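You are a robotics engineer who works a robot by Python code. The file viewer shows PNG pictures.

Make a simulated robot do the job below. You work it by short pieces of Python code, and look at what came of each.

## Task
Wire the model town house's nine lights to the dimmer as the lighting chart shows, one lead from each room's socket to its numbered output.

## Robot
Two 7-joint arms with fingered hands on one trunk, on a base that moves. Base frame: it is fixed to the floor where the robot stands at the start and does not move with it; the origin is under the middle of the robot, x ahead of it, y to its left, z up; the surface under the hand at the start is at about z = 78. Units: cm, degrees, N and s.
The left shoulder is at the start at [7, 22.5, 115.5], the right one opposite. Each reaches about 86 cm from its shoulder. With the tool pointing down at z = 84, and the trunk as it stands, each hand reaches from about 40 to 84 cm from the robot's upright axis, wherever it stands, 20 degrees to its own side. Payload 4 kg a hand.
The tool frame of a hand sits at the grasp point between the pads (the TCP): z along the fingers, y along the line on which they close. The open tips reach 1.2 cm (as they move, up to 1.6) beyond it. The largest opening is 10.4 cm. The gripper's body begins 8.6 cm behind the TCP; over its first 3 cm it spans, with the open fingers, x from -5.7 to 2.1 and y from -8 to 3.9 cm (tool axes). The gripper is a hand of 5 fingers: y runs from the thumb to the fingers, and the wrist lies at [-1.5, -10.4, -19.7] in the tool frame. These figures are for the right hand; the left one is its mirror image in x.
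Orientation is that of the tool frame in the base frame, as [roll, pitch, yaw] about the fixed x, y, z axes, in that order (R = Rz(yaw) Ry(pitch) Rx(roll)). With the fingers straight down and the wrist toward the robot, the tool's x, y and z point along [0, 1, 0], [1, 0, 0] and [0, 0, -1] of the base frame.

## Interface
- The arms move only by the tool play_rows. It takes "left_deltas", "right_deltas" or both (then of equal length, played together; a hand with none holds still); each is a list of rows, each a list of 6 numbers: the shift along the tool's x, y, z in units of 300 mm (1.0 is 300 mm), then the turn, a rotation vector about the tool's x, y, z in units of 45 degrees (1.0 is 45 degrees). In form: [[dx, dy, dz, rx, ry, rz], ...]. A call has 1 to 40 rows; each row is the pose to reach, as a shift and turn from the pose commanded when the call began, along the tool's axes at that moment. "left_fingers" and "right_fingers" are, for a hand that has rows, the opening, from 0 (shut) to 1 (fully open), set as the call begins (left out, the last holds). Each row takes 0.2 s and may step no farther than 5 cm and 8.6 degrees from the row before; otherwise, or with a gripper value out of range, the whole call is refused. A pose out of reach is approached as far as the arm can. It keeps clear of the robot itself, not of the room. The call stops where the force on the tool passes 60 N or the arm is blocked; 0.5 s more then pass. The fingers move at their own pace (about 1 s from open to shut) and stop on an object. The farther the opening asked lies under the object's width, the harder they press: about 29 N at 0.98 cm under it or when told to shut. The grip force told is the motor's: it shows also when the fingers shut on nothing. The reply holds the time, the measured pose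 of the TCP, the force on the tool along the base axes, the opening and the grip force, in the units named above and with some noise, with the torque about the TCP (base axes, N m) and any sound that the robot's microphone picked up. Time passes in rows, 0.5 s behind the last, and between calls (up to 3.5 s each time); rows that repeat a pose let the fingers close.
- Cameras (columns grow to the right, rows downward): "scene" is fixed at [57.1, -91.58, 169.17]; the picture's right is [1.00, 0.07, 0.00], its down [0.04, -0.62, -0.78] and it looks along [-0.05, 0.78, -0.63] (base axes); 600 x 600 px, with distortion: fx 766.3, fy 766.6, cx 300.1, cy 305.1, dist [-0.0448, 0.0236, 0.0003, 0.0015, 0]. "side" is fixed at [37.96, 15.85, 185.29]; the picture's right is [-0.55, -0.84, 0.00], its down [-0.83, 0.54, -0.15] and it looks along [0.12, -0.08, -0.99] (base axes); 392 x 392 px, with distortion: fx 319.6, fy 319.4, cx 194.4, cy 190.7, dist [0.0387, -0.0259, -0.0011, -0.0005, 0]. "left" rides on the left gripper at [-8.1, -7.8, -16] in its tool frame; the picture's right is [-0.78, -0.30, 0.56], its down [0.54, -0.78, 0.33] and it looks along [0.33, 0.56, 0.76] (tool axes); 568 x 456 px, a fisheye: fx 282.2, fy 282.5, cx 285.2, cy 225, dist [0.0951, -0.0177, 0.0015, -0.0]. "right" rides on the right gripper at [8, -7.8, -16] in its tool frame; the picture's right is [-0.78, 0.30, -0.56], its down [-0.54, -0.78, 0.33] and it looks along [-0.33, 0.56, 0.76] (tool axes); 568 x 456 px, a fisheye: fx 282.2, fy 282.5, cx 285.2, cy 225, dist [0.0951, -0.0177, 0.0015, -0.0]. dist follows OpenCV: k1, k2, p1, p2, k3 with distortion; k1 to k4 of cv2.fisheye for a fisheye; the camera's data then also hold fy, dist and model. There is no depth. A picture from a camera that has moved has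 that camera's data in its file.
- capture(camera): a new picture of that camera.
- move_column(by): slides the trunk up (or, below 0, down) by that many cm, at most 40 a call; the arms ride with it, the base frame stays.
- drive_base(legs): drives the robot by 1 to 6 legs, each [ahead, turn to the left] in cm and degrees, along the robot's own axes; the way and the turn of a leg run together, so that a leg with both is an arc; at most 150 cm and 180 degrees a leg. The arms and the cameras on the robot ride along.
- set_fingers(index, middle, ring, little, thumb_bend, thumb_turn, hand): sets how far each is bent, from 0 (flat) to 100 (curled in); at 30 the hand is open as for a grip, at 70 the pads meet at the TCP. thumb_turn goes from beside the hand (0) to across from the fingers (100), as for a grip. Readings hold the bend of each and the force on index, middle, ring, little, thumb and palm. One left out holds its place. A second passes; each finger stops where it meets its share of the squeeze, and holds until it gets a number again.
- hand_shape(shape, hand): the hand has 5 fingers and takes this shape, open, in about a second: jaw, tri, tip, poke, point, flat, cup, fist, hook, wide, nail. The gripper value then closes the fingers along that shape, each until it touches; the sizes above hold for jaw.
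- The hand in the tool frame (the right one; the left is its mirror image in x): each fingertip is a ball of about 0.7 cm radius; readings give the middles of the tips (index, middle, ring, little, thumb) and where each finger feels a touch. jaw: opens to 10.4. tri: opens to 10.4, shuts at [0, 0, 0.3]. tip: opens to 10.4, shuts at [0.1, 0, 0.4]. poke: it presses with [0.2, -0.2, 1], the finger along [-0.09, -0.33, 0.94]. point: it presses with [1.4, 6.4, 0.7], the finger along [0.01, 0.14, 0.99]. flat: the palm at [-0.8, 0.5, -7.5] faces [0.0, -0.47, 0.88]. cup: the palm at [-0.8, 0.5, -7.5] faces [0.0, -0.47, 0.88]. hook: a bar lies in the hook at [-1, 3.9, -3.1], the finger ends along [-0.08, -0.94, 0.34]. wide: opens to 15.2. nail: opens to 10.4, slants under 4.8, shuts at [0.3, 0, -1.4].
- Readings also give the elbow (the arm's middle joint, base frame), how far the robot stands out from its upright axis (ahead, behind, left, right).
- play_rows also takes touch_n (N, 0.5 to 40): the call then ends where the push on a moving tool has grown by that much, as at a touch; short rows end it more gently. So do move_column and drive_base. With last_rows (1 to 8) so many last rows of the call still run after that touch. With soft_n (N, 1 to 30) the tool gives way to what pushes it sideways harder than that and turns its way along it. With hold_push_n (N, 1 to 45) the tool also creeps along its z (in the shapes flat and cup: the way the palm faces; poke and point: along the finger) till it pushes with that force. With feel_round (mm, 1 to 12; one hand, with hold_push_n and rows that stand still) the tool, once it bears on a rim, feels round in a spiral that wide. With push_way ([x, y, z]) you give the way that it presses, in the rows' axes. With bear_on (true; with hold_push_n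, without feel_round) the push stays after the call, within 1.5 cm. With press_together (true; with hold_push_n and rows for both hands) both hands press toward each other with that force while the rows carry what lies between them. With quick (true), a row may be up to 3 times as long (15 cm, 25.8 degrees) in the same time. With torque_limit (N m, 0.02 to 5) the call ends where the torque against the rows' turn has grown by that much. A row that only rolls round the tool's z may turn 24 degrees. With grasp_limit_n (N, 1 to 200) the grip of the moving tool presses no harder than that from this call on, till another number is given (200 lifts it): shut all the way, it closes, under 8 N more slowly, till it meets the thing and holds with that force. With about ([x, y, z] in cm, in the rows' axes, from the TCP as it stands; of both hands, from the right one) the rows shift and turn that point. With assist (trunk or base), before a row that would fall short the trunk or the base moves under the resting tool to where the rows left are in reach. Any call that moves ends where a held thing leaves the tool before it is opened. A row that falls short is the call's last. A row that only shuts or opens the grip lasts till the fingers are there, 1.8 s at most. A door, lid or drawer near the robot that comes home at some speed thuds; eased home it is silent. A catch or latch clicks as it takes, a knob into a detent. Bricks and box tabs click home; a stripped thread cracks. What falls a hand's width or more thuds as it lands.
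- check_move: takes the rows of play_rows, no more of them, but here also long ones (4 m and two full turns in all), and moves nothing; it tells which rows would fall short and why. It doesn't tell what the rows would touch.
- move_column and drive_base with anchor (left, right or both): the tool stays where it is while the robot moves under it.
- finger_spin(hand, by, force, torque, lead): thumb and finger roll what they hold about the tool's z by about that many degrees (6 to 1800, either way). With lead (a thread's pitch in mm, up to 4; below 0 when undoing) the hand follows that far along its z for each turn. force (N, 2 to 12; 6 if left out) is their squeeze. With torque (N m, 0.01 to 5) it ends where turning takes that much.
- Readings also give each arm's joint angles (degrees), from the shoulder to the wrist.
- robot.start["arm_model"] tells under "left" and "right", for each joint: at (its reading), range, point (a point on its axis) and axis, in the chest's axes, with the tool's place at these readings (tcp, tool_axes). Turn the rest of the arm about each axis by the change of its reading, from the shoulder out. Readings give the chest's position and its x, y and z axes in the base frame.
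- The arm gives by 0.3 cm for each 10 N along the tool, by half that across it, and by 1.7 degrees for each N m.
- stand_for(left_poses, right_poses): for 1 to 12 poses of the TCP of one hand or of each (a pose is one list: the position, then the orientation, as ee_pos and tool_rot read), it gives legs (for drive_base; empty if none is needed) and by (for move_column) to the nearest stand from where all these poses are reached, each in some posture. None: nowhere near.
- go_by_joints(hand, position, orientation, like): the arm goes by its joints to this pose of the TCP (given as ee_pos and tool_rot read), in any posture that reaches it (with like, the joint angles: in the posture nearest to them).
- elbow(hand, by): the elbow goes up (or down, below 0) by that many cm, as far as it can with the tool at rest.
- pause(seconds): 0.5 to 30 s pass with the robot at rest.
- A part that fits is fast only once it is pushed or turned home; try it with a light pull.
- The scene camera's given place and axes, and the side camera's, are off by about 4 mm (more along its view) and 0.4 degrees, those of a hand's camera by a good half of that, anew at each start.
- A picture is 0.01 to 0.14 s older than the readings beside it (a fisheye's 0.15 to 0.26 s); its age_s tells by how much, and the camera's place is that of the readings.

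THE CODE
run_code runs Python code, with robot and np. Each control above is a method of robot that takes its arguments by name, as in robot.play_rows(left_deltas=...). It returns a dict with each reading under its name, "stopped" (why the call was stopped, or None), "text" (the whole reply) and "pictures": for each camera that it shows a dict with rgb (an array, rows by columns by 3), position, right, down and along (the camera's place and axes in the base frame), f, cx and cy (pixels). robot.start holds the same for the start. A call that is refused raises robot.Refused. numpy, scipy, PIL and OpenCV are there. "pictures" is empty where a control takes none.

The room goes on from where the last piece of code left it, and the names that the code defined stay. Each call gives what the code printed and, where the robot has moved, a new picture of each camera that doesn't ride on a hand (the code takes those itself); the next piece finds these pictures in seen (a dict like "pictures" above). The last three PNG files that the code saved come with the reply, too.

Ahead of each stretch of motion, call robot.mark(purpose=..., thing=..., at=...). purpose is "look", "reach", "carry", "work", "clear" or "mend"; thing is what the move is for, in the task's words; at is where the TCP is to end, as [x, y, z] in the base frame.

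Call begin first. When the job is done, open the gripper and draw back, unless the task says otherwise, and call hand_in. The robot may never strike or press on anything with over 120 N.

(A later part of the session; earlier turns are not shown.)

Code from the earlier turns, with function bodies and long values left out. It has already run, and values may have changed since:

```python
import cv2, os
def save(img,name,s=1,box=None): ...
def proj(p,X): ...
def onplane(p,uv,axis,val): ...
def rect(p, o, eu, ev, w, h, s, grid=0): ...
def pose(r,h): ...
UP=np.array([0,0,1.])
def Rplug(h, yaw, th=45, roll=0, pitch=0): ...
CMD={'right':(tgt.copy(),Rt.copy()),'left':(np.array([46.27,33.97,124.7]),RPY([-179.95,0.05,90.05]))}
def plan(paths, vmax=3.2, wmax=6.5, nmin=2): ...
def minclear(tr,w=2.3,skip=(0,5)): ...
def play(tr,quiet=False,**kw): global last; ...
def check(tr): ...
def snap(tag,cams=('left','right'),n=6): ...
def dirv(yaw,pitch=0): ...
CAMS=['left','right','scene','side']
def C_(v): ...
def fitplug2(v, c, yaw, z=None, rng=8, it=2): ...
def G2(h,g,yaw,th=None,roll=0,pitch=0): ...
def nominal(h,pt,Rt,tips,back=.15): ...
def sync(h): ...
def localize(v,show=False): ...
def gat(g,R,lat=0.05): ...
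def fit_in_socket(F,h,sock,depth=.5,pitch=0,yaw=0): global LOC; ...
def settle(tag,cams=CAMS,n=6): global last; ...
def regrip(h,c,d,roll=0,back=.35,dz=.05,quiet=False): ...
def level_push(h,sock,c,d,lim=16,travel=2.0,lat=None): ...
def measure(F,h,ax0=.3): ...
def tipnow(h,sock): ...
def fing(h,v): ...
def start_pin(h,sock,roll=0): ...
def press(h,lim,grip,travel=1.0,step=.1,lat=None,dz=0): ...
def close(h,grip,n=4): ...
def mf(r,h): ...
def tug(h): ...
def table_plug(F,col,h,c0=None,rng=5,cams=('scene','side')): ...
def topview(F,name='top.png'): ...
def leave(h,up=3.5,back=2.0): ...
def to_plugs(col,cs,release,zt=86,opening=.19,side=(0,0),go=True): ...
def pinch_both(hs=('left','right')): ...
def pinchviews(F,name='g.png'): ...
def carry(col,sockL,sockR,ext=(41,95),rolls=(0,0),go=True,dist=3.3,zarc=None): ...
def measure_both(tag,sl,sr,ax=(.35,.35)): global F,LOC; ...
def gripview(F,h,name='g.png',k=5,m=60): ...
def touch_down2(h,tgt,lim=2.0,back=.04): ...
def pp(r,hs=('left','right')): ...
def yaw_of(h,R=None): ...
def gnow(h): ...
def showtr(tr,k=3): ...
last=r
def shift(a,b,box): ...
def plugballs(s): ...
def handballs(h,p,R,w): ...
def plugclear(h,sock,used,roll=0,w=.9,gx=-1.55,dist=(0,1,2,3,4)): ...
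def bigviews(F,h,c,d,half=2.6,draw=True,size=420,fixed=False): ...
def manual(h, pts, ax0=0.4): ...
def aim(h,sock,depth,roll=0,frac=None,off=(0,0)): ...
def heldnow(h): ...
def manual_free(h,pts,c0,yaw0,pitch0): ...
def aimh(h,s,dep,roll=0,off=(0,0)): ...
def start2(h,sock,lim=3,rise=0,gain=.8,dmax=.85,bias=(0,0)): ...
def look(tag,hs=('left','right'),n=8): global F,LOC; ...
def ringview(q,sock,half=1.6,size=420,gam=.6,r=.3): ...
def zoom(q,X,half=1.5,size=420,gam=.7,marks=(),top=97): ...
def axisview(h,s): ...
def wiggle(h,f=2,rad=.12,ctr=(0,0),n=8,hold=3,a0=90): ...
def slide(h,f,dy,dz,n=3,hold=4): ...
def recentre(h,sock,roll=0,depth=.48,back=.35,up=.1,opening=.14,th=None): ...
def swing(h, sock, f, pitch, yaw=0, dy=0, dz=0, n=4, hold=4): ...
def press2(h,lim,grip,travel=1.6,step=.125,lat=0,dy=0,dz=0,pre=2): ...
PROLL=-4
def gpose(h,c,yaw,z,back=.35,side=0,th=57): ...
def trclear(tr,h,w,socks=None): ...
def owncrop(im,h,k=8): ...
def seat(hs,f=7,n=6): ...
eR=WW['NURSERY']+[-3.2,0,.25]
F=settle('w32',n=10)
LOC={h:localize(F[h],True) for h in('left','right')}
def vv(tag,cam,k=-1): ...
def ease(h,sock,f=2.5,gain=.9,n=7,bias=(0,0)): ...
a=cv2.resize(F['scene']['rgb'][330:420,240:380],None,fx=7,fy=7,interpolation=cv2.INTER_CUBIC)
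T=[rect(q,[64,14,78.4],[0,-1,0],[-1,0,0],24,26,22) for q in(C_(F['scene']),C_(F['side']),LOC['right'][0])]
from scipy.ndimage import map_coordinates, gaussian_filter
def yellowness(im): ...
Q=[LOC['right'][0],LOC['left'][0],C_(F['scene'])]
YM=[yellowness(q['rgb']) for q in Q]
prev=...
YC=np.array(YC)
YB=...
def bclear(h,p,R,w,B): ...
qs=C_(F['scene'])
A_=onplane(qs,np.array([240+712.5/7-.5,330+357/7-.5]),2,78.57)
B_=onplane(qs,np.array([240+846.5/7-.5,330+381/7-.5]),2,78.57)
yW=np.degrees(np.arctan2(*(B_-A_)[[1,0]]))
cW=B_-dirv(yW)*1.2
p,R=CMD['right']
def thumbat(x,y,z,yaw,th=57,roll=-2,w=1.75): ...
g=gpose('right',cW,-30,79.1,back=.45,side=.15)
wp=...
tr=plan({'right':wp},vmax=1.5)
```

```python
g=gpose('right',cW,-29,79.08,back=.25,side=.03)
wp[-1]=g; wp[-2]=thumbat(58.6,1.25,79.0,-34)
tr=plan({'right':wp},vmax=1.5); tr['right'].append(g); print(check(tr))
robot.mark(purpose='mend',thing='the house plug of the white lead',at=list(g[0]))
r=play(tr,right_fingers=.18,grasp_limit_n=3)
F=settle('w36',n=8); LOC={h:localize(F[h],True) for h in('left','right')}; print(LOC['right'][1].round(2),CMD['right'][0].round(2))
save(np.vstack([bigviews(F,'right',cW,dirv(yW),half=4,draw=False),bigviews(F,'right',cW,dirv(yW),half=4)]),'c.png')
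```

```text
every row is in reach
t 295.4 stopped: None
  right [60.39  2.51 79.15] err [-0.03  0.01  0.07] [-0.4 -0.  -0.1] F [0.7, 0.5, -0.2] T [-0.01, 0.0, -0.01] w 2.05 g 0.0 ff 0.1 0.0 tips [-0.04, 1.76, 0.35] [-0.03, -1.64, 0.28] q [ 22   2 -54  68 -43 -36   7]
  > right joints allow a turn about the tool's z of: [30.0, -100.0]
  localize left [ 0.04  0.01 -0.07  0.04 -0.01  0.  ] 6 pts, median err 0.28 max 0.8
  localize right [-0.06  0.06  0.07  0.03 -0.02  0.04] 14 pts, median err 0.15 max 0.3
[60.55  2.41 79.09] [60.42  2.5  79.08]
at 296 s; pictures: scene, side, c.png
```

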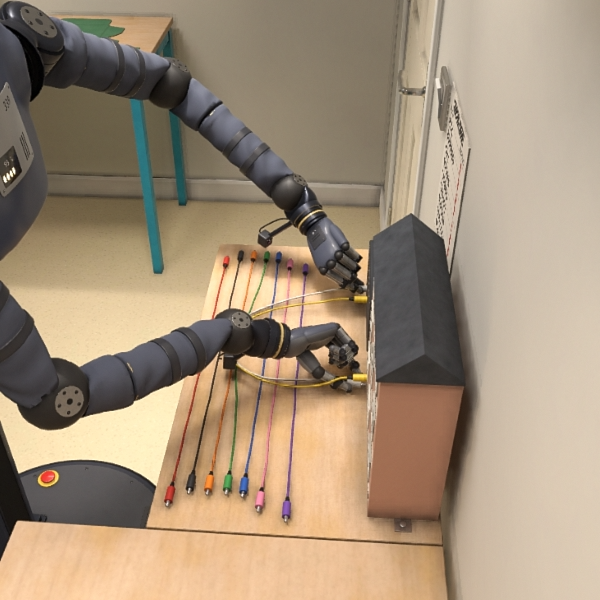

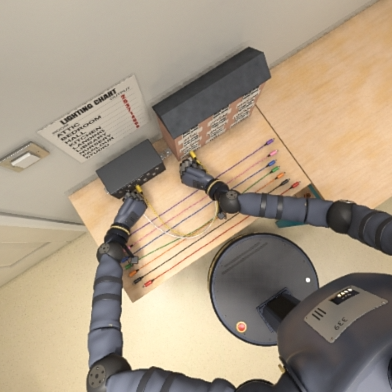

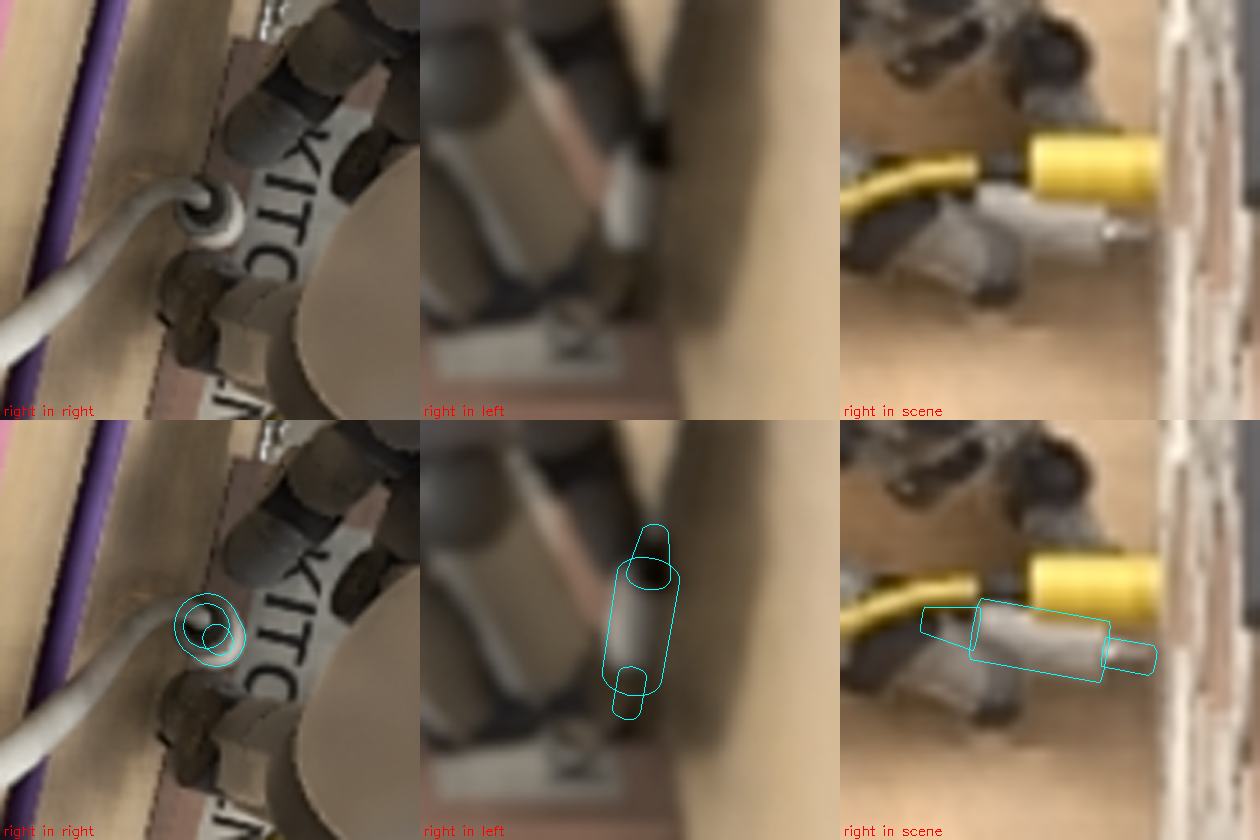

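```python
sync('right'); p,R=CMD['right']; t_=(p+[-.05,.03,-.06],R)
r=play({'right':[t_]*5},grasp_limit_n=3,quiet=True,right_fingers=0.0); pp(r,['right'])
p,R=CMD['right']; tr=plan({'right':[(p+[-.7,1.2,.08],R),(p+[-2.2,4.2,.08],Rplug('right',-22,57,PROLL))]},vmax=1.1); tr['right'].append(tr['right'][-1]); print(check(tr),minclear(tr,.7))
r=play(tr,quiet=True); pp(r,['right'])
F=settle('w37',n=8); LOC={h:localize(F[h],True) for h in('left','right')}; q,pt,Rt=LOC['right']; print(pt.round(2),CMD['right'][0].round(2))
c0,d0=nominal('right',pt,Rt,F['right']['tips'],.3)
save(np.vstack([bigviews(F,'right',c0,d0,draw=False),bigviews(F,'right',c0,d0)]),'c.png')
```

```text
right pos [60.4, 2.5, 79.17] w 0.72 g 2.7 ff 3.1 3.0 ang [14, 7] tips [0.11, 1.17, 0.44] [-0.01, -1.11, 0.32] F [-0.31, -0.22, 0.14] None
every row is in reach {'right': {'house': (1.97, 1, 0), 'table': (0.93, 1, 0)}}
right pos [58.34, 6.76, 79.06] w 0.68 g 2.4 ff 2.8 3.0 ang [31, 24] tips [0.11, 1.17, 0.44] [-0.1, -1.0, 0.26] F [0.6, 0.5, -1.1] None
  localize left [ 0.04  0.01 -0.07  0.05 -0.01  0.01] 6 pts, median err 0.28 max 0.8
  localize right [-0.07 -0.03 -0.03  0.01 -0.03 -0.05] 8 pts, median err 0.19 max 0.3
[58.3   6.72 79.12] [58.3   6.64 79.11]
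at 300 s; pictures: scene, side, c.png
```

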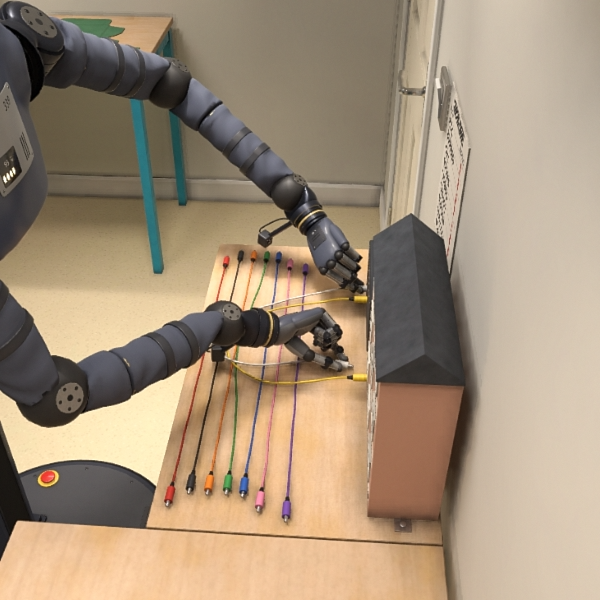

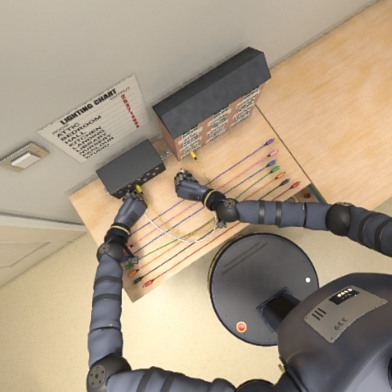

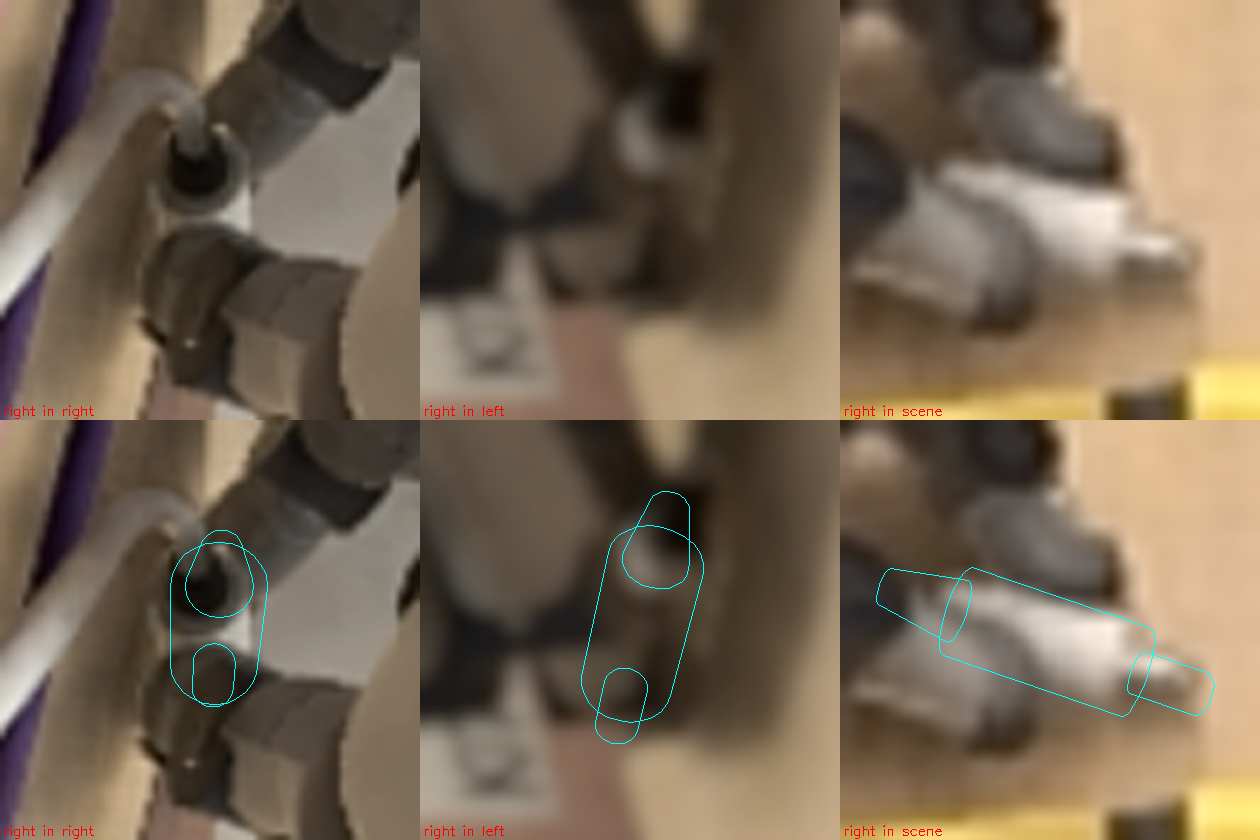

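```python
cr,dr=manual('right',[('right',-1.2,201,167,3),('right',1.2,203,238,8),('scene',2.15,1196,262,7),('scene',1.2,1122,240,6)],.1)
yW=np.degrees(np.arctan2(dr[1],dr[0])); print(yW); sync('right')
g=gpose('right',cr,yW,79.0,back=.35); p,R=CMD['right']
r=play({'right':[(p,R),((p+g[0])/2,g[1]),g,g]},right_fingers=.15,quiet=True); pp(r,['right'])
F=snap('w38',CAMS,8); LOC={h:localize(F[h]) for h in('left','right')}; print(LOC['right'][1].round(2),CMD['right'][0].round(2))
save(np.vstack([bigviews(F,'right',cr,dr,draw=False),bigviews(F,'right',cr,dr)]),'c.png')
```

```text
right x [ 0.01 -0.05 -0.1   4.84  3.37] res [ 0.2 -0.4  1.3 -0.6  0.1  0.   0.2  0.9  0.  -0.8 -0.6  1.   0.3] c [58.7   6.66 78.63] d [ 0.953 -0.3    0.046]
-17.49843795131648
right pos [57.99, 6.97, 79.07] w 1.36 g 0.1 ff 0.0 0.5 ang [None, 53] tips [0.13, 1.53, 0.46] [-0.04, -1.49, 0.25] F [-0.6, 0.7, 1.0] None
[58.05  6.92 79.05] [58.09  6.92 79.  ]
at 301 s; pictures: scene, side, c.png
```

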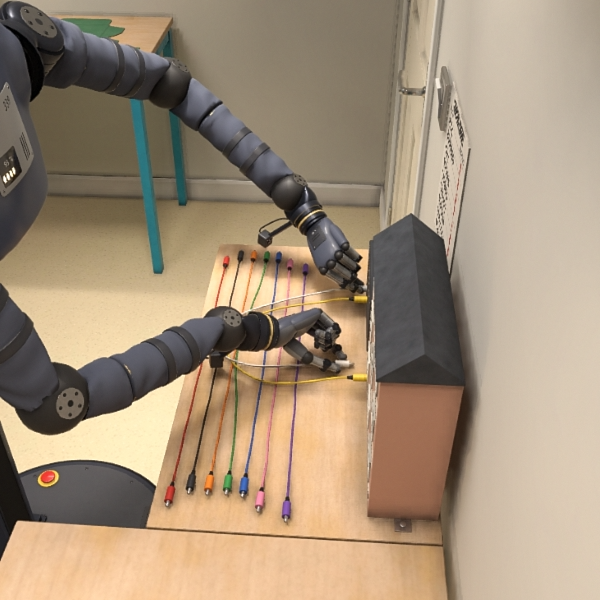

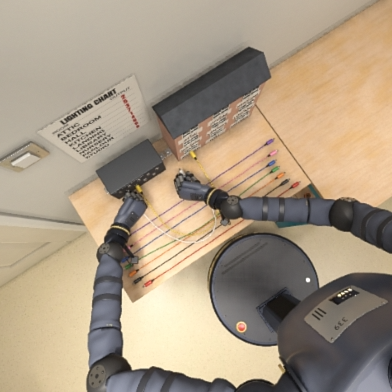

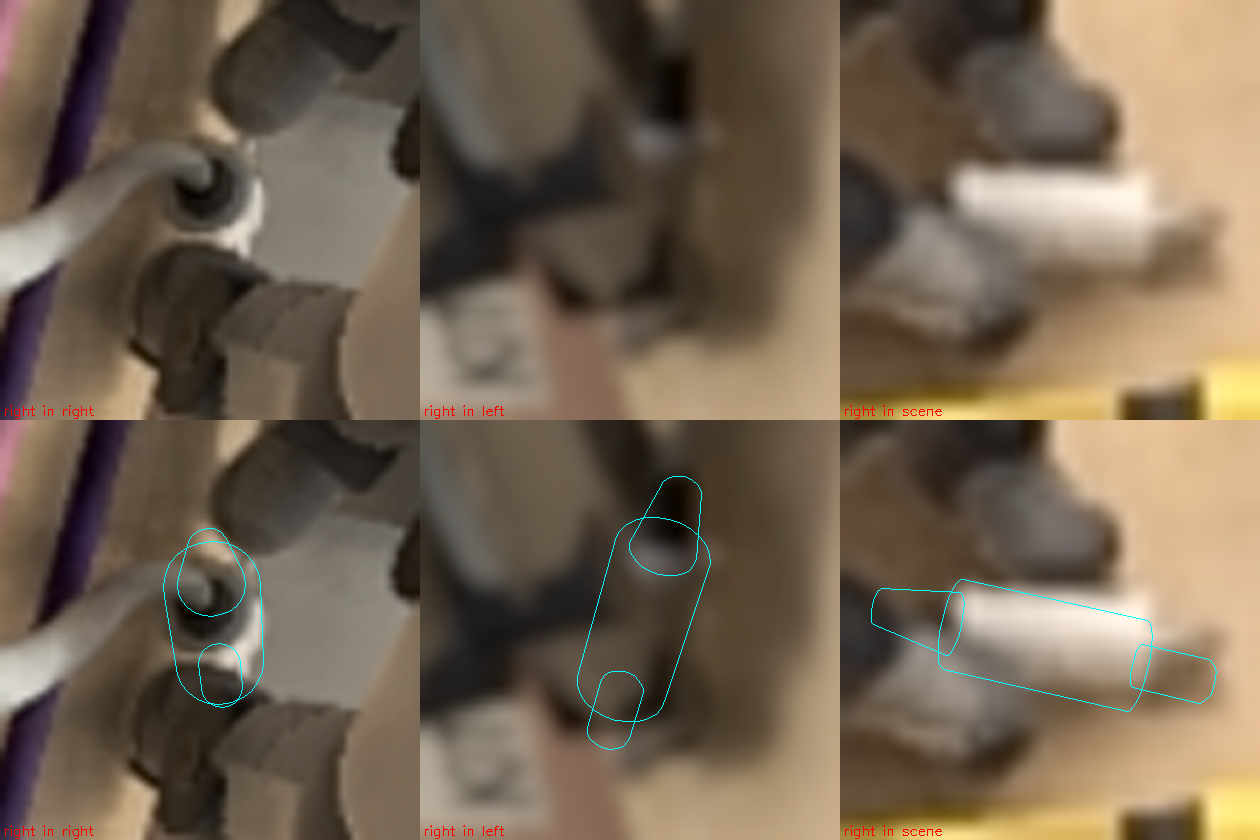

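```python
cr,dr=manual_free('right',[('right',-1.2,208,187,3),('right',1.2,222,222,6),('scene',2.15,1222,228,8),('scene',1.2,1150,222,6),('scene',-1.2,952,208,10)],cr,-3,0)
yW=np.degrees(np.arctan2(dr[1],dr[0])); sync('right')
g=gpose('right',cr,yW-3,79.08,back=.35); tr=plan({'right':[g]},vmax=.4,wmax=5); tr['right'].append(g); print(trclear(tr,'right',1.4,['KITCHEN']))
r=play(tr,quiet=True); pp(r,['right'])
r=play({'right':[CMD['right']]*4},grasp_limit_n=3,quiet=True,right_fingers=0.0); pp(r,['right']); B0=snap('w39',('right',),10)['right']['rgb']
r=seat(['right'],7,6); B1=snap('w40',('right',),10)['right']['rgb']
p,R=CMD['right']; r=play({'right':[(p,R)]*5},hold_push_n=7,push_way=list(R.T@-UP),grasp_limit_n=22,right_fingers=0.0,quiet=True); CMD['right']=(np.r_[p[:2],pose(r,'right')[0][2]-.33],R); pp(r,['right']); B2=snap('w41',('right',),10)['right']['rgb']
p,R=CMD['right']; r=play({'right':[(p+[0,0,.35],R),(p+[-.1,-.05,.75],R),(p+[-.2,-.1,1.0],R)]},quiet=True)
F=settle('w42',n=10); pp(last,['right']); B3=F['right']['rgb']
def strip(ims,h='right',k=5):
    o=[owncrop(a,h,k) for a in ims]
    for im in o: cv2.line(im,(30*k,0),(30*k,70*k),(0,255,0),1)
    save(np.hstack(o),'g.png')
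strip([B0,B1,B2,B3])
```

```text
res [ 0.2 -0.1  0.9 -0.5  0.3  0.3 -0.4  0.7  0.1  0.8  0.1  0.   0.   0.   0.1] c [58.77  6.69 78.66] yaw,pitch -2.9 2.4 tip [60.91  6.58 78.75]
(2.16, 'KITCHEN', 'cable', 3)
right pos [57.94, 6.75, 79.13] w 1.7 g 0.0 ff 0.0 0.3 ang [None, 49] tips [0.02, 1.34, 0.34] [0.03, -1.63, 0.27] F [0.3, 0.1, 0.3] None
right pos [57.95, 6.77, 79.15] w 0.75 g 3.3 ff 2.7 2.2 ang [16, 19] tips [0.13, 1.08, 0.39] [0.0, -1.23, 0.28] F [0.02, 0.05, 0.5] None
right seat [58.06  6.9  78.89] F [-0.63, -0.18, 5.02] ff [3.8, 0.1, 0.0, 0.0, 5.8, 0.0] ang [12, 55] tips [0.13, 1.08, 0.39] [-0.2, -1.27, 0.3] [[0.09, 0.66, 0.57], None, None, None, [0.12, -1.02, 0.69]] g 2.6 None
right pos [58.11, 6.92, 78.92] w 0.72 g 21.8 ff 21.3 21.1 ang [-1, 12] tips [0.17, 0.99, 0.4] [-0.12, -1.0, 0.22] F [0.88, 0.61, 7.02] None
right pos [57.87, 6.81, 79.61] w 0.71 g 21.9 ff 19.0 19.0 ang [23, -3] tips [0.17, 0.99, 0.4] [0.55, -0.86, 0.23] F [0.24, -0.25, 0.08] None
at 308 s; pictures: scene, side, g.png
```

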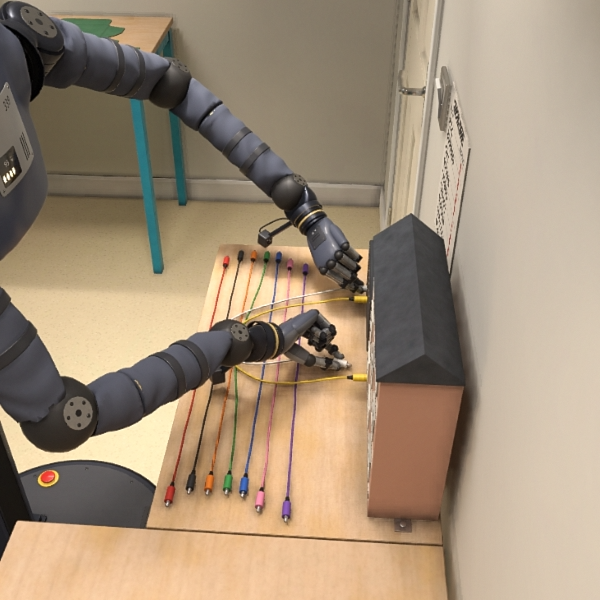

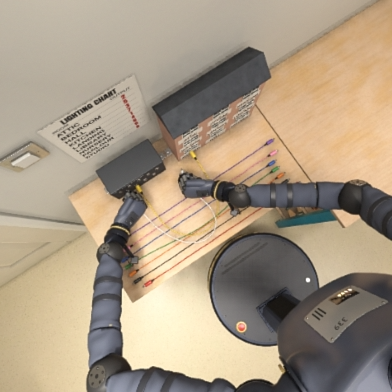

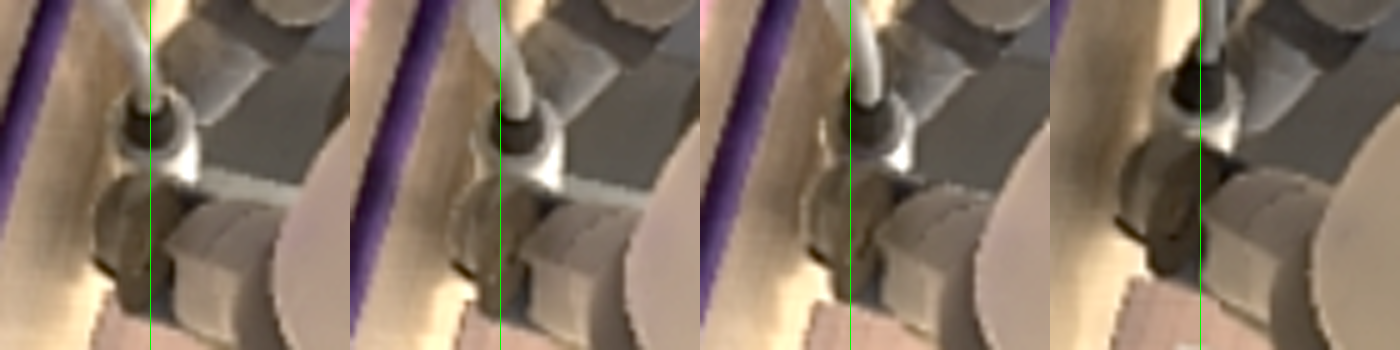

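```python
ims=[B3]
for i in range(3):
    last=robot.pause(seconds=.7); pp(last,['right']); print(last['right_bend']); ims.append(snap('w43',('right',),8)['right']['rgb'])
strip(ims)
```

```text
right pos [57.86, 6.83, 79.61] w 0.63 g 21.3 ff 18.9 18.0 ang [4, 17] tips [0.17, 0.99, 0.4] [0.13, -1.07, 0.3] F [0.1, -0.06, -0.05] None
[68.0, 100.0, 100.0, 100.0, 68.0, 100.0]
right pos [57.86, 6.82, 79.62] w 0.61 g 21.8 ff 18.9 17.6 ang [13, 35] tips [0.09, 0.91, 0.27] [-0.27, -0.92, 0.24] F [0.05, -0.28, -0.08] None
[69.0, 100.0, 100.0, 100.0, 68.0, 100.0]
right pos [57.86, 6.82, 79.62] w 0.61 g 21.8 ff 18.8 17.7 ang [21, 32] tips [0.09, 0.91, 0.27] [-0.27, -0.92, 0.24] F [0.08, -0.02, -0.17] None
[69.0, 100.0, 100.0, 100.0, 68.0, 100.0]
at 310 s; pictures: scene, side, g.png
```

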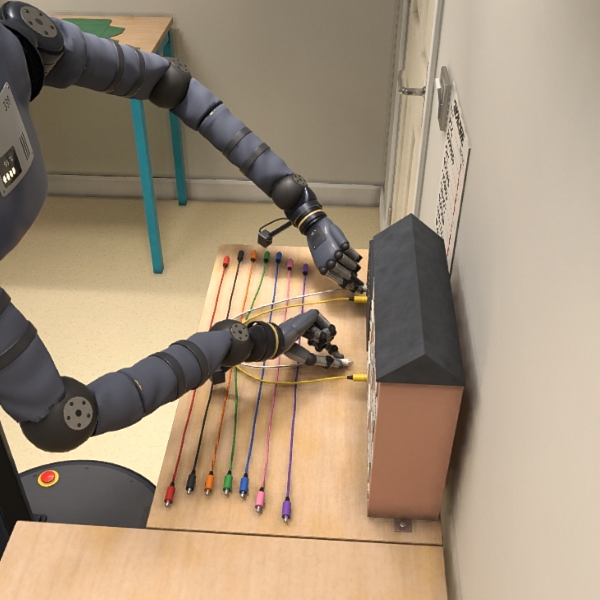

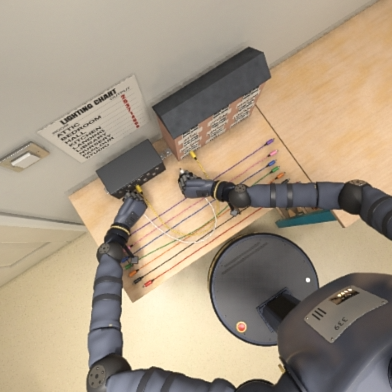

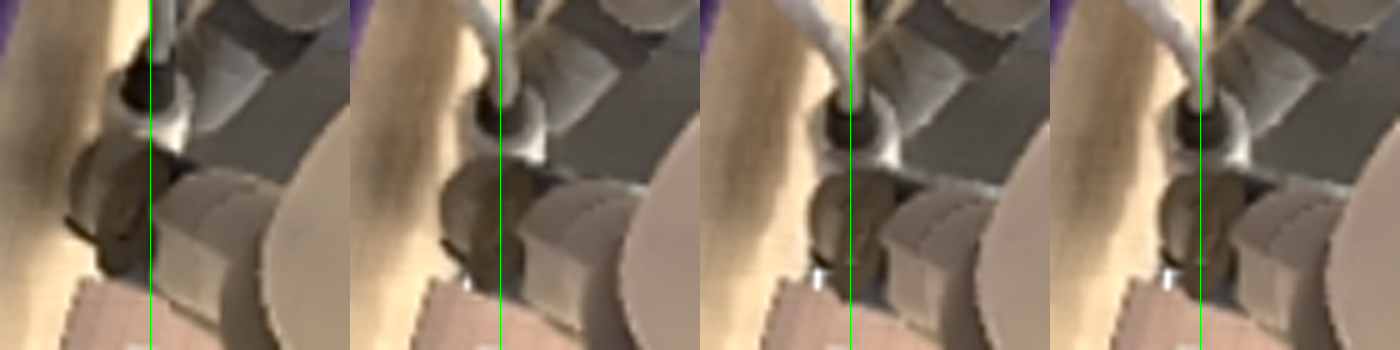

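```python
PROLL=0
F=snap('w44',CAMS,8); LOC={h:localize(F[h]) for h in('left','right')}; sync('right'); p,R=CMD['right']; print(p.round(2))
R1=Rplug('right',-4,58,0); p1=np.r_[p[:2],79.2]
r=play({'right':[((p+p1)/2,R1),(p1,R1)]},quiet=True,touch_n=2)
p2=np.r_[p[:2]+[.05,0],78.97]
r=play({'right':[(p1,R1),(p1,R1),(p2,R1),(p2,R1)]},right_fingers=.15,grasp_limit_n=8,quiet=True); pp(r,['right'])
F=settle('w45',n=8); LOC={h:localize(F[h]) for h in('left','right')}; q,pt,Rt=LOC['right']; print(pt.round(2),CMD['right'][0].round(2)); pp(last,['right'])
c0,d0=nominal('right',pt,Rt,F['right']['tips'],.35)
save(np.vstack([bigviews(F,'right',c0,d0,draw=False),bigviews(F,'right',c0,d0)]),'c.png')
```

```text
[57.96  6.73 79.59]
right pos [57.88, 6.76, 79.06] w 1.42 g 0.0 ff 0.5 0.5 ang [56, 41] tips [-0.01, 1.47, 0.4] [0.04, -1.62, 0.29] F [0.3, -1.2, 0.7] None
[57.96  6.69 78.91] [58.01  6.73 78.97]
right pos [57.87, 6.76, 79.06] w 1.49 g 0.0 ff 0.6 0.8 ang [58, 45] tips [-0.01, 1.51, 0.43] [0.04, -1.62, 0.29] F [0.28, -0.47, 0.84] None
at 314 s; pictures: scene, side, c.png
```

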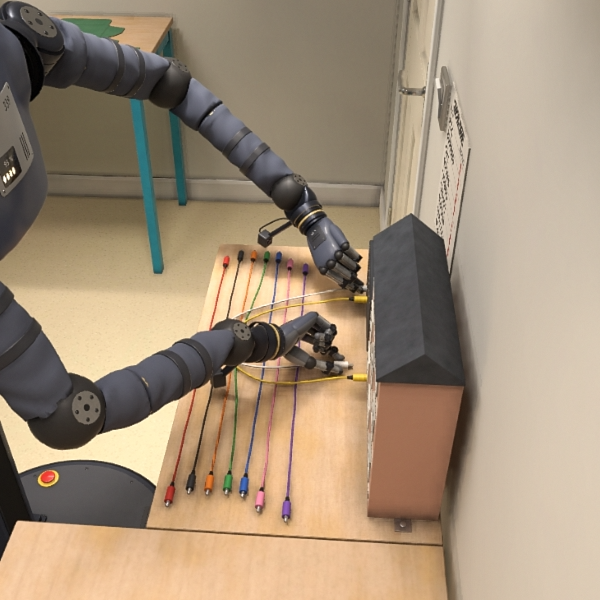

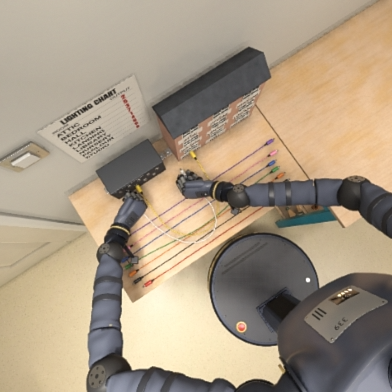

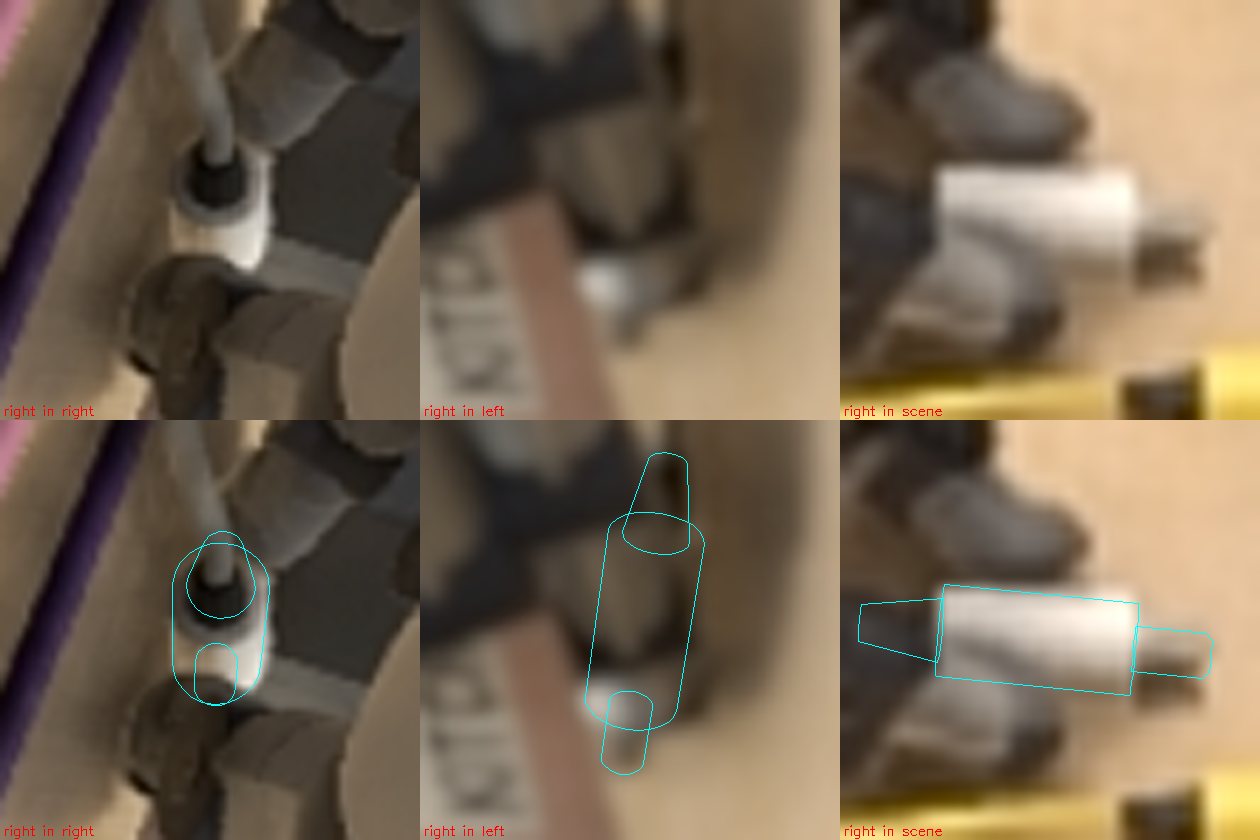

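```python
r=play({'right':[CMD['right']]*5},grasp_limit_n=8,quiet=True,right_fingers=0.0); pp(r,['right']); C0=snap('w46',('right',),10)['right']['rgb']
if r['right_finger forces'][0]>3:
    robot.mark(purpose='carry',thing='the white plug, to the nursery socket',at=list(G2('right',eR,0)[0]))
    p,R=CMD['right']; r=play({'right':[(p+[0,0,.3],R),(p+[-.1,-.05,.8],R),(p+[-.2,-.1,1.3],R)]},quiet=True)
    F=settle('w47',n=10); pp(last,['right']); C1=F['right']['rgb']; strip([vv('w45','right')['rgb'],C0,C1])
```

```text
right pos [57.85, 6.77, 79.08] w 0.83 g 4.6 ff 4.7 3.4 ang [40, 9] tips [0.01, 1.16, 0.4] [-0.02, -1.11, 0.31] F [0.18, -0.01, 1.8] None
right pos [57.84, 6.62, 80.04] w 0.7 g 3.6 ff 3.0 3.1 ang [5, 9] tips [0.07, 1.07, 0.5] [-0.02, -1.11, 0.31] F [-0.33, 0.08, -0.24] None
at 317 s; pictures: scene, side, g.png
```

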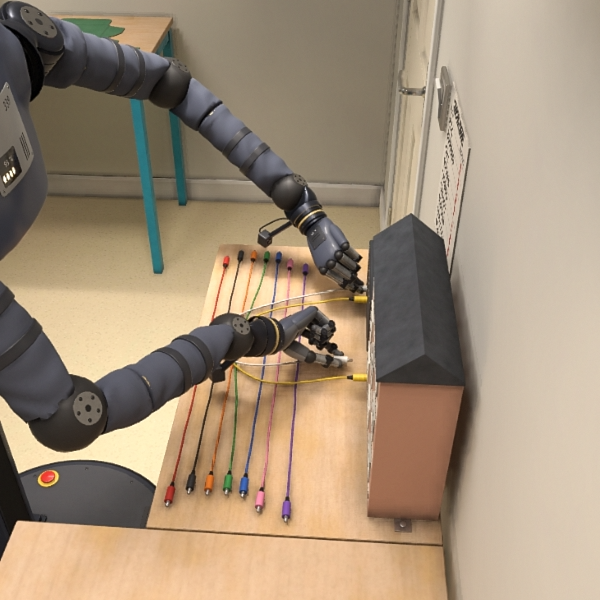

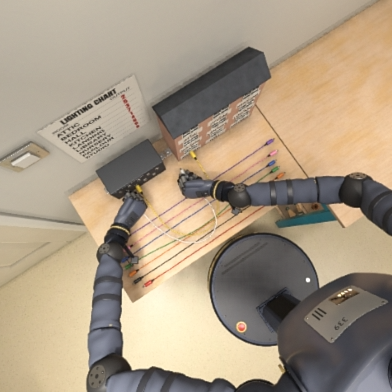

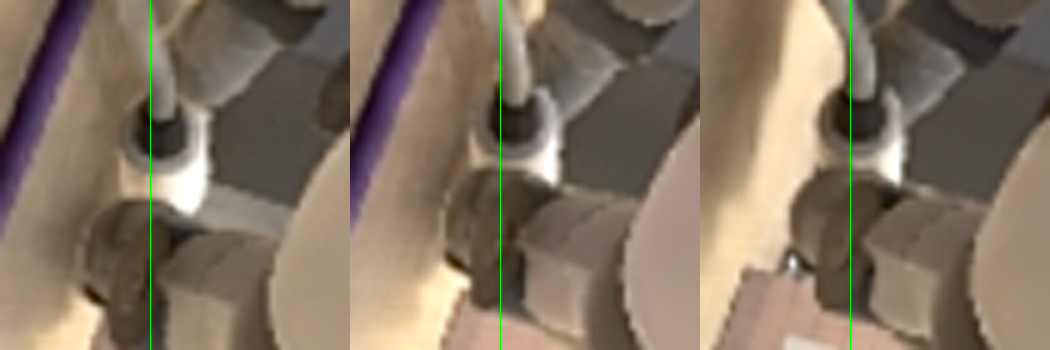

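```python
p,R=CMD['right']; r=play({'right':[(p+[-.05,-.05,.15*i],R) for i in range(1,5)]},grasp_limit_n=8.5,right_fingers=0.0,quiet=True); pp(r,['right'])
F=settle('w48',n=10); pp(last,['right']); C2=F['right']['rgb']; strip([C1,C2])
```

```text
right pos [57.57, 6.58, 80.73] w 0.7 g 4.0 ff 3.0 3.0 ang [-3, 14] tips [0.07, 1.07, 0.5] [-0.02, -1.11, 0.31] F [-0.5, -0.7, 0.1] None
right pos [57.57, 6.57, 80.71] w 0.7 g 3.6 ff 3.0 3.1 ang [6, 7] tips [0.07, 1.07, 0.5] [-0.02, -1.11, 0.31] F [-0.17, 0.0, 0.19] None
at 318 s; pictures: scene, side, g.png
```

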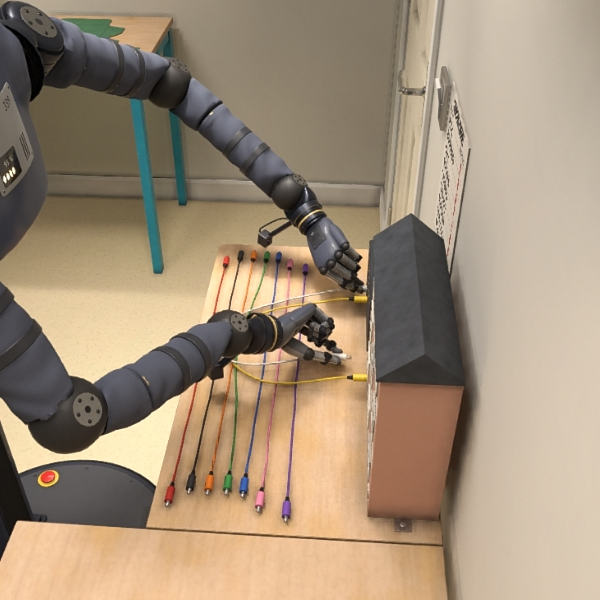

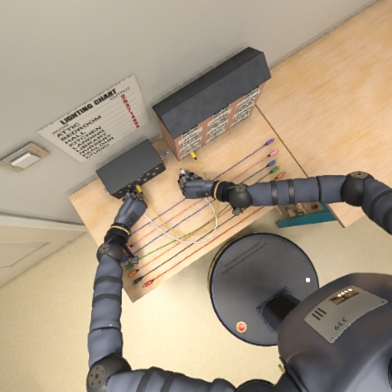

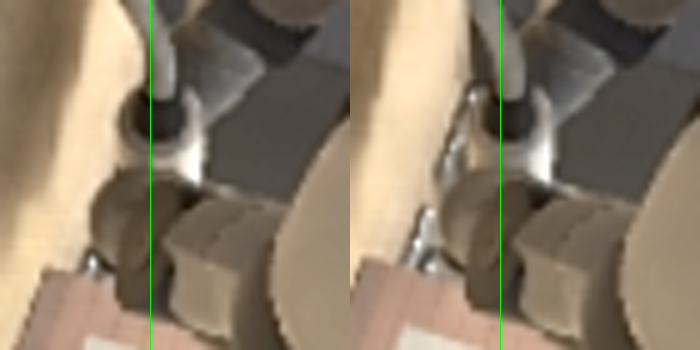

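```python
r=play({'right':[CMD['right']]*4},grasp_limit_n=8,right_fingers=0.04,quiet=True); pp(r,['right'])
F=snap('w49',('right',),10); C3=F['right']['rgb']; strip([C2,C3])
```

```text
right pos [57.56, 6.58, 80.71] w 0.7 g 3.5 ff 3.0 3.1 ang [-10, 1] tips [0.07, 1.07, 0.5] [-0.02, -1.11, 0.31] F [0.15, 0.05, 0.14] None
at 319 s; pictures: scene, side, g.png
```

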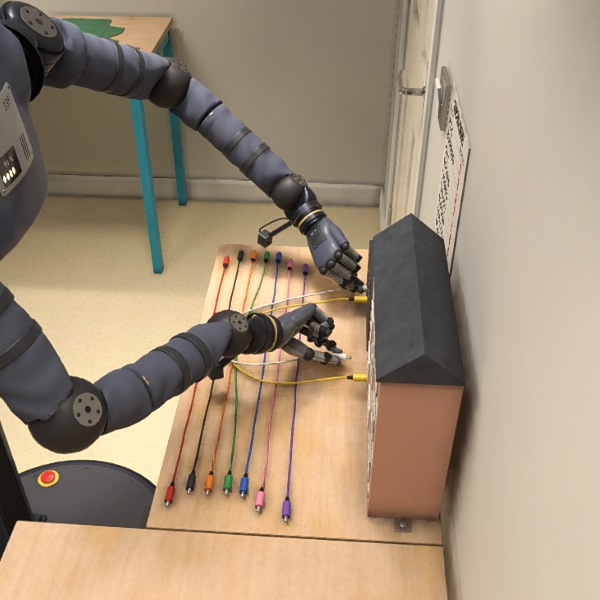

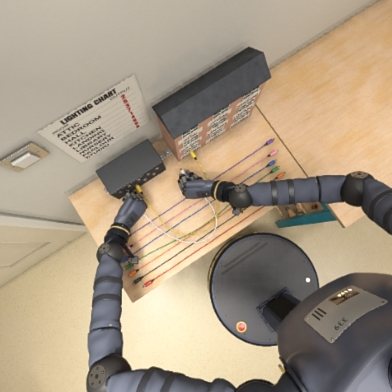

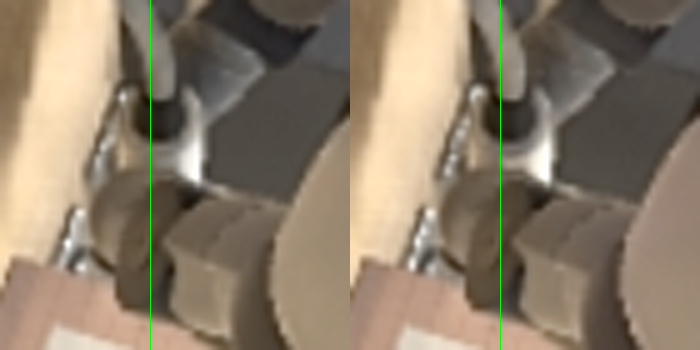

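```python
print(last['right_bend'])
r=robot.set_fingers(index=74,thumb_bend=74,hand='right'); last=r; pp(r,['right']); print(r['right_bend'],[l for l in r['text'].split('\n') if not l.startswith(('left','right'))][-3:])
F=snap('w50',('right',),10); C4=F['right']['rgb']; strip([C3,C4])
```

```text
[65.0, 98.0, 100.0, 100.0, 67.0, 100.0]
right pos [57.56, 6.58, 80.71] w 0.75 g 4.7 ff 4.4 4.3 ang [6, 17] tips [0.13, 1.37, 0.54] [0.03, -0.96, 0.26] F [-0.01, -0.13, 0.28] None
[64.0, 98.0, 99.0, 100.0, 68.0, 100.0] ['stands out: [62.9, 27.0, 53.4, 35.8]', 'chest position: [0.02, -0.04, 127.22]', 'chest axes: [[1.0, 0.0, 0.0001], [0.0, 1.0, -0.0001], [-0.0001, 0.0001, 1.0]]']
at 320 s; pictures: scene, side, g.png
```

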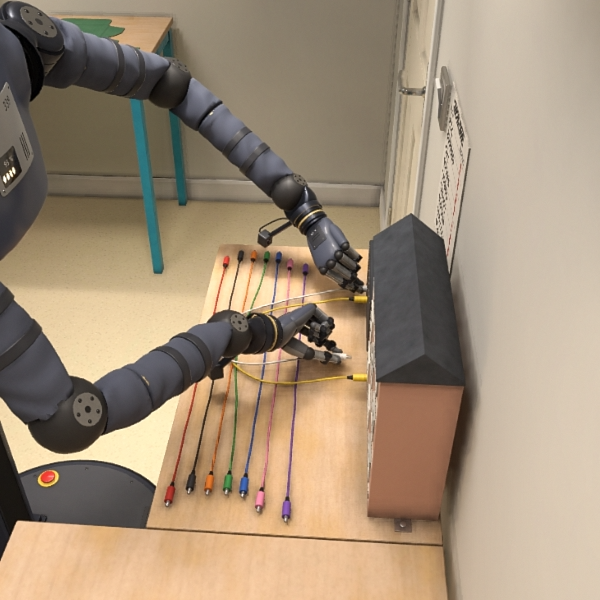

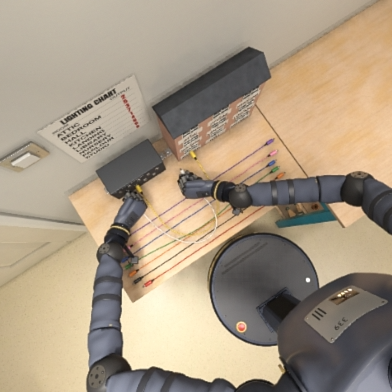

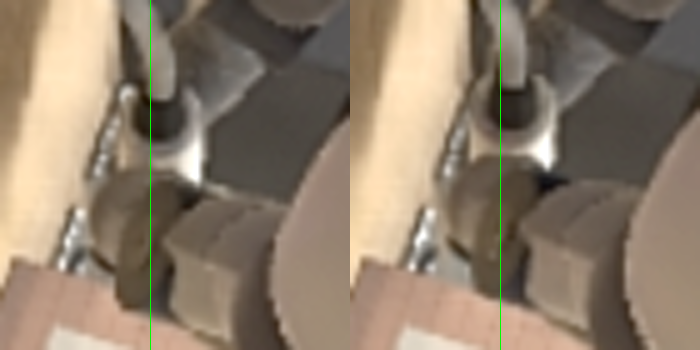

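```python
r=play({'right':[CMD['right']]*4},grasp_limit_n=8,right_fingers=0.0,quiet=True); pp(r,['right'])
F=snap('w51',('right',),10); C5=F['right']['rgb']; strip([C3,C4,C5])
```

```text
right pos [57.56, 6.58, 80.71] w 0.34 g 3.7 ff 4.3 4.3 ang [25, 15] tips [0.08, 1.19, 0.47] [0.01, -1.11, 0.34] F [-0.03, 0.03, 0.11] None
at 321 s; pictures: scene, side, g.png
```

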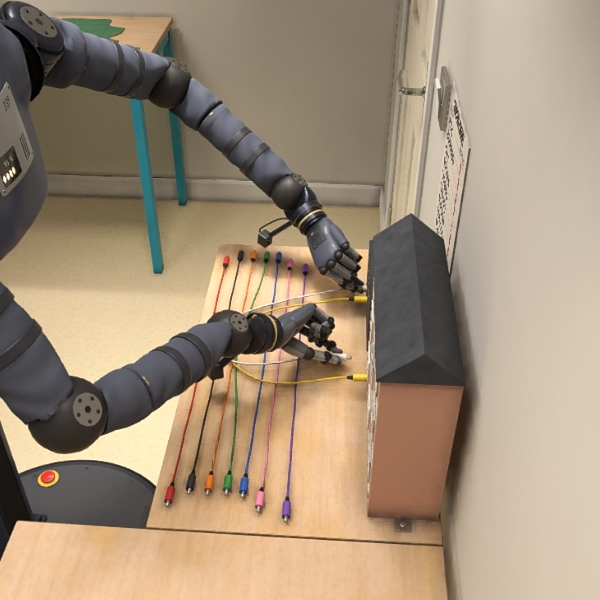

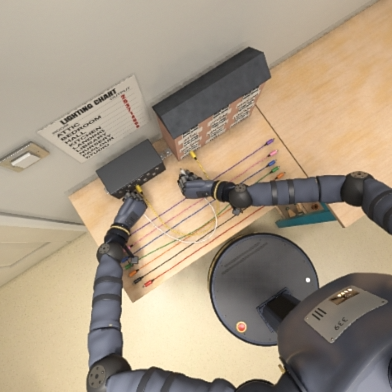

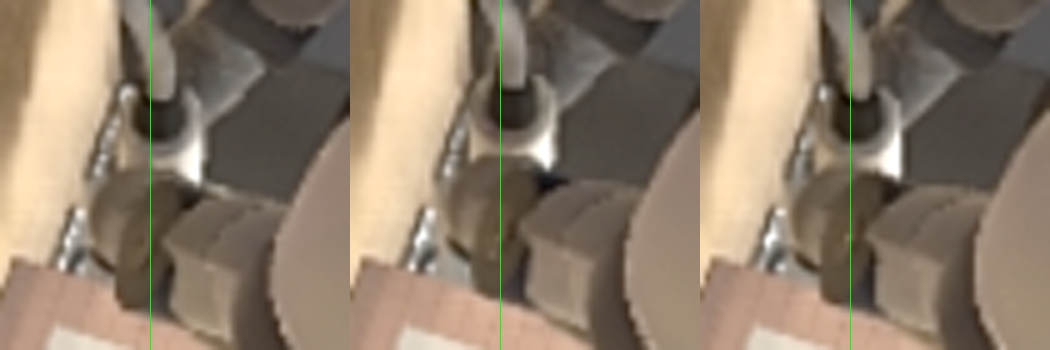

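```python
r=play({'right':[CMD['right']]},grasp_limit_n=15,quiet=True); pp(r,['right'])
r=robot.set_fingers(index=76,thumb_bend=74,hand='right'); last=r; pp(r,['right']); print(r['right_bend'])
C6=snap('w52',('right',),10)['right']['rgb']
last=robot.pause(seconds=1); pp(last,['right']); C7=snap('w53',('right',),10)['right']['rgb']; strip([C5,C6,C7])
```

```text
right pos [57.57, 6.58, 80.71] w 0.46 g 6.8 ff 7.8 7.7 ang [-2, 7] tips [0.18, 1.09, 0.53] [0.04, -1.01, 0.35] F [0.12, 0.05, -0.06] None
right pos [57.56, 6.58, 80.71] w 0.65 g 8.2 ff 7.9 7.7 ang [-1, 28] tips [0.53, 1.37, 0.49] [-0.07, -0.68, 0.33] F [0.14, 0.05, -0.31] None
[63.0, 100.0, 100.0, 100.0, 71.0, 100.0]
right pos [57.56, 6.58, 80.71] w 0.65 g 7.8 ff 7.9 7.7 ang [-13, 28] tips [0.53, 1.37, 0.49] [-0.07, -0.68, 0.33] F [0.16, -0.06, -0.14] None
at 324 s; pictures: scene, side, g.png
```

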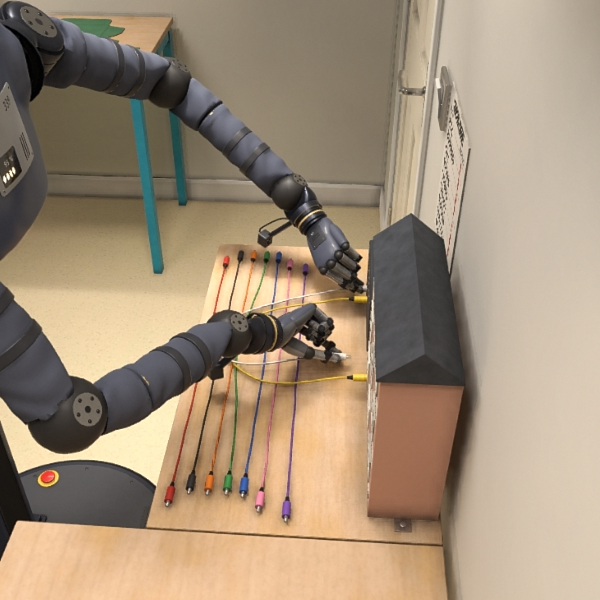

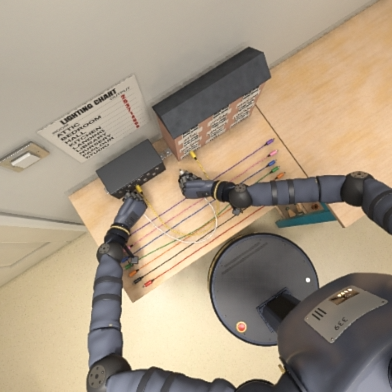

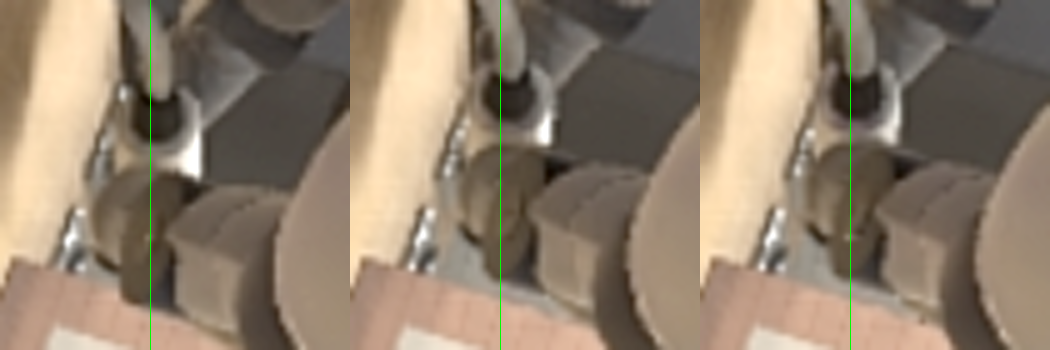

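```python
r=play({'right':[CMD['right']]*3},grasp_limit_n=15,right_fingers=0.0,quiet=True); pp(r,['right'])
C8=snap('w54',('right',),10)['right']['rgb']
last=robot.pause(seconds=.8); pp(last,['right']); C9=snap('w55',('right',),10)['right']['rgb']; strip([C5,C7,C8,C9])
```

```text
right pos [57.57, 6.58, 80.71] w 0.41 g 6.0 ff 7.7 7.7 ang [5, 7] tips [0.06, 1.23, 0.48] [-0.14, -0.93, 0.37] F [-0.31, 0.01, 0.0] None
right pos [57.56, 6.58, 80.71] w 0.45 g 7.0 ff 7.5 7.4 ang [3, 3] tips [0.06, 1.23, 0.48] [-0.13, -0.95, 0.29] F [-0.25, -0.21, -0.06] None
at 325 s; pictures: scene, side, g.png
```

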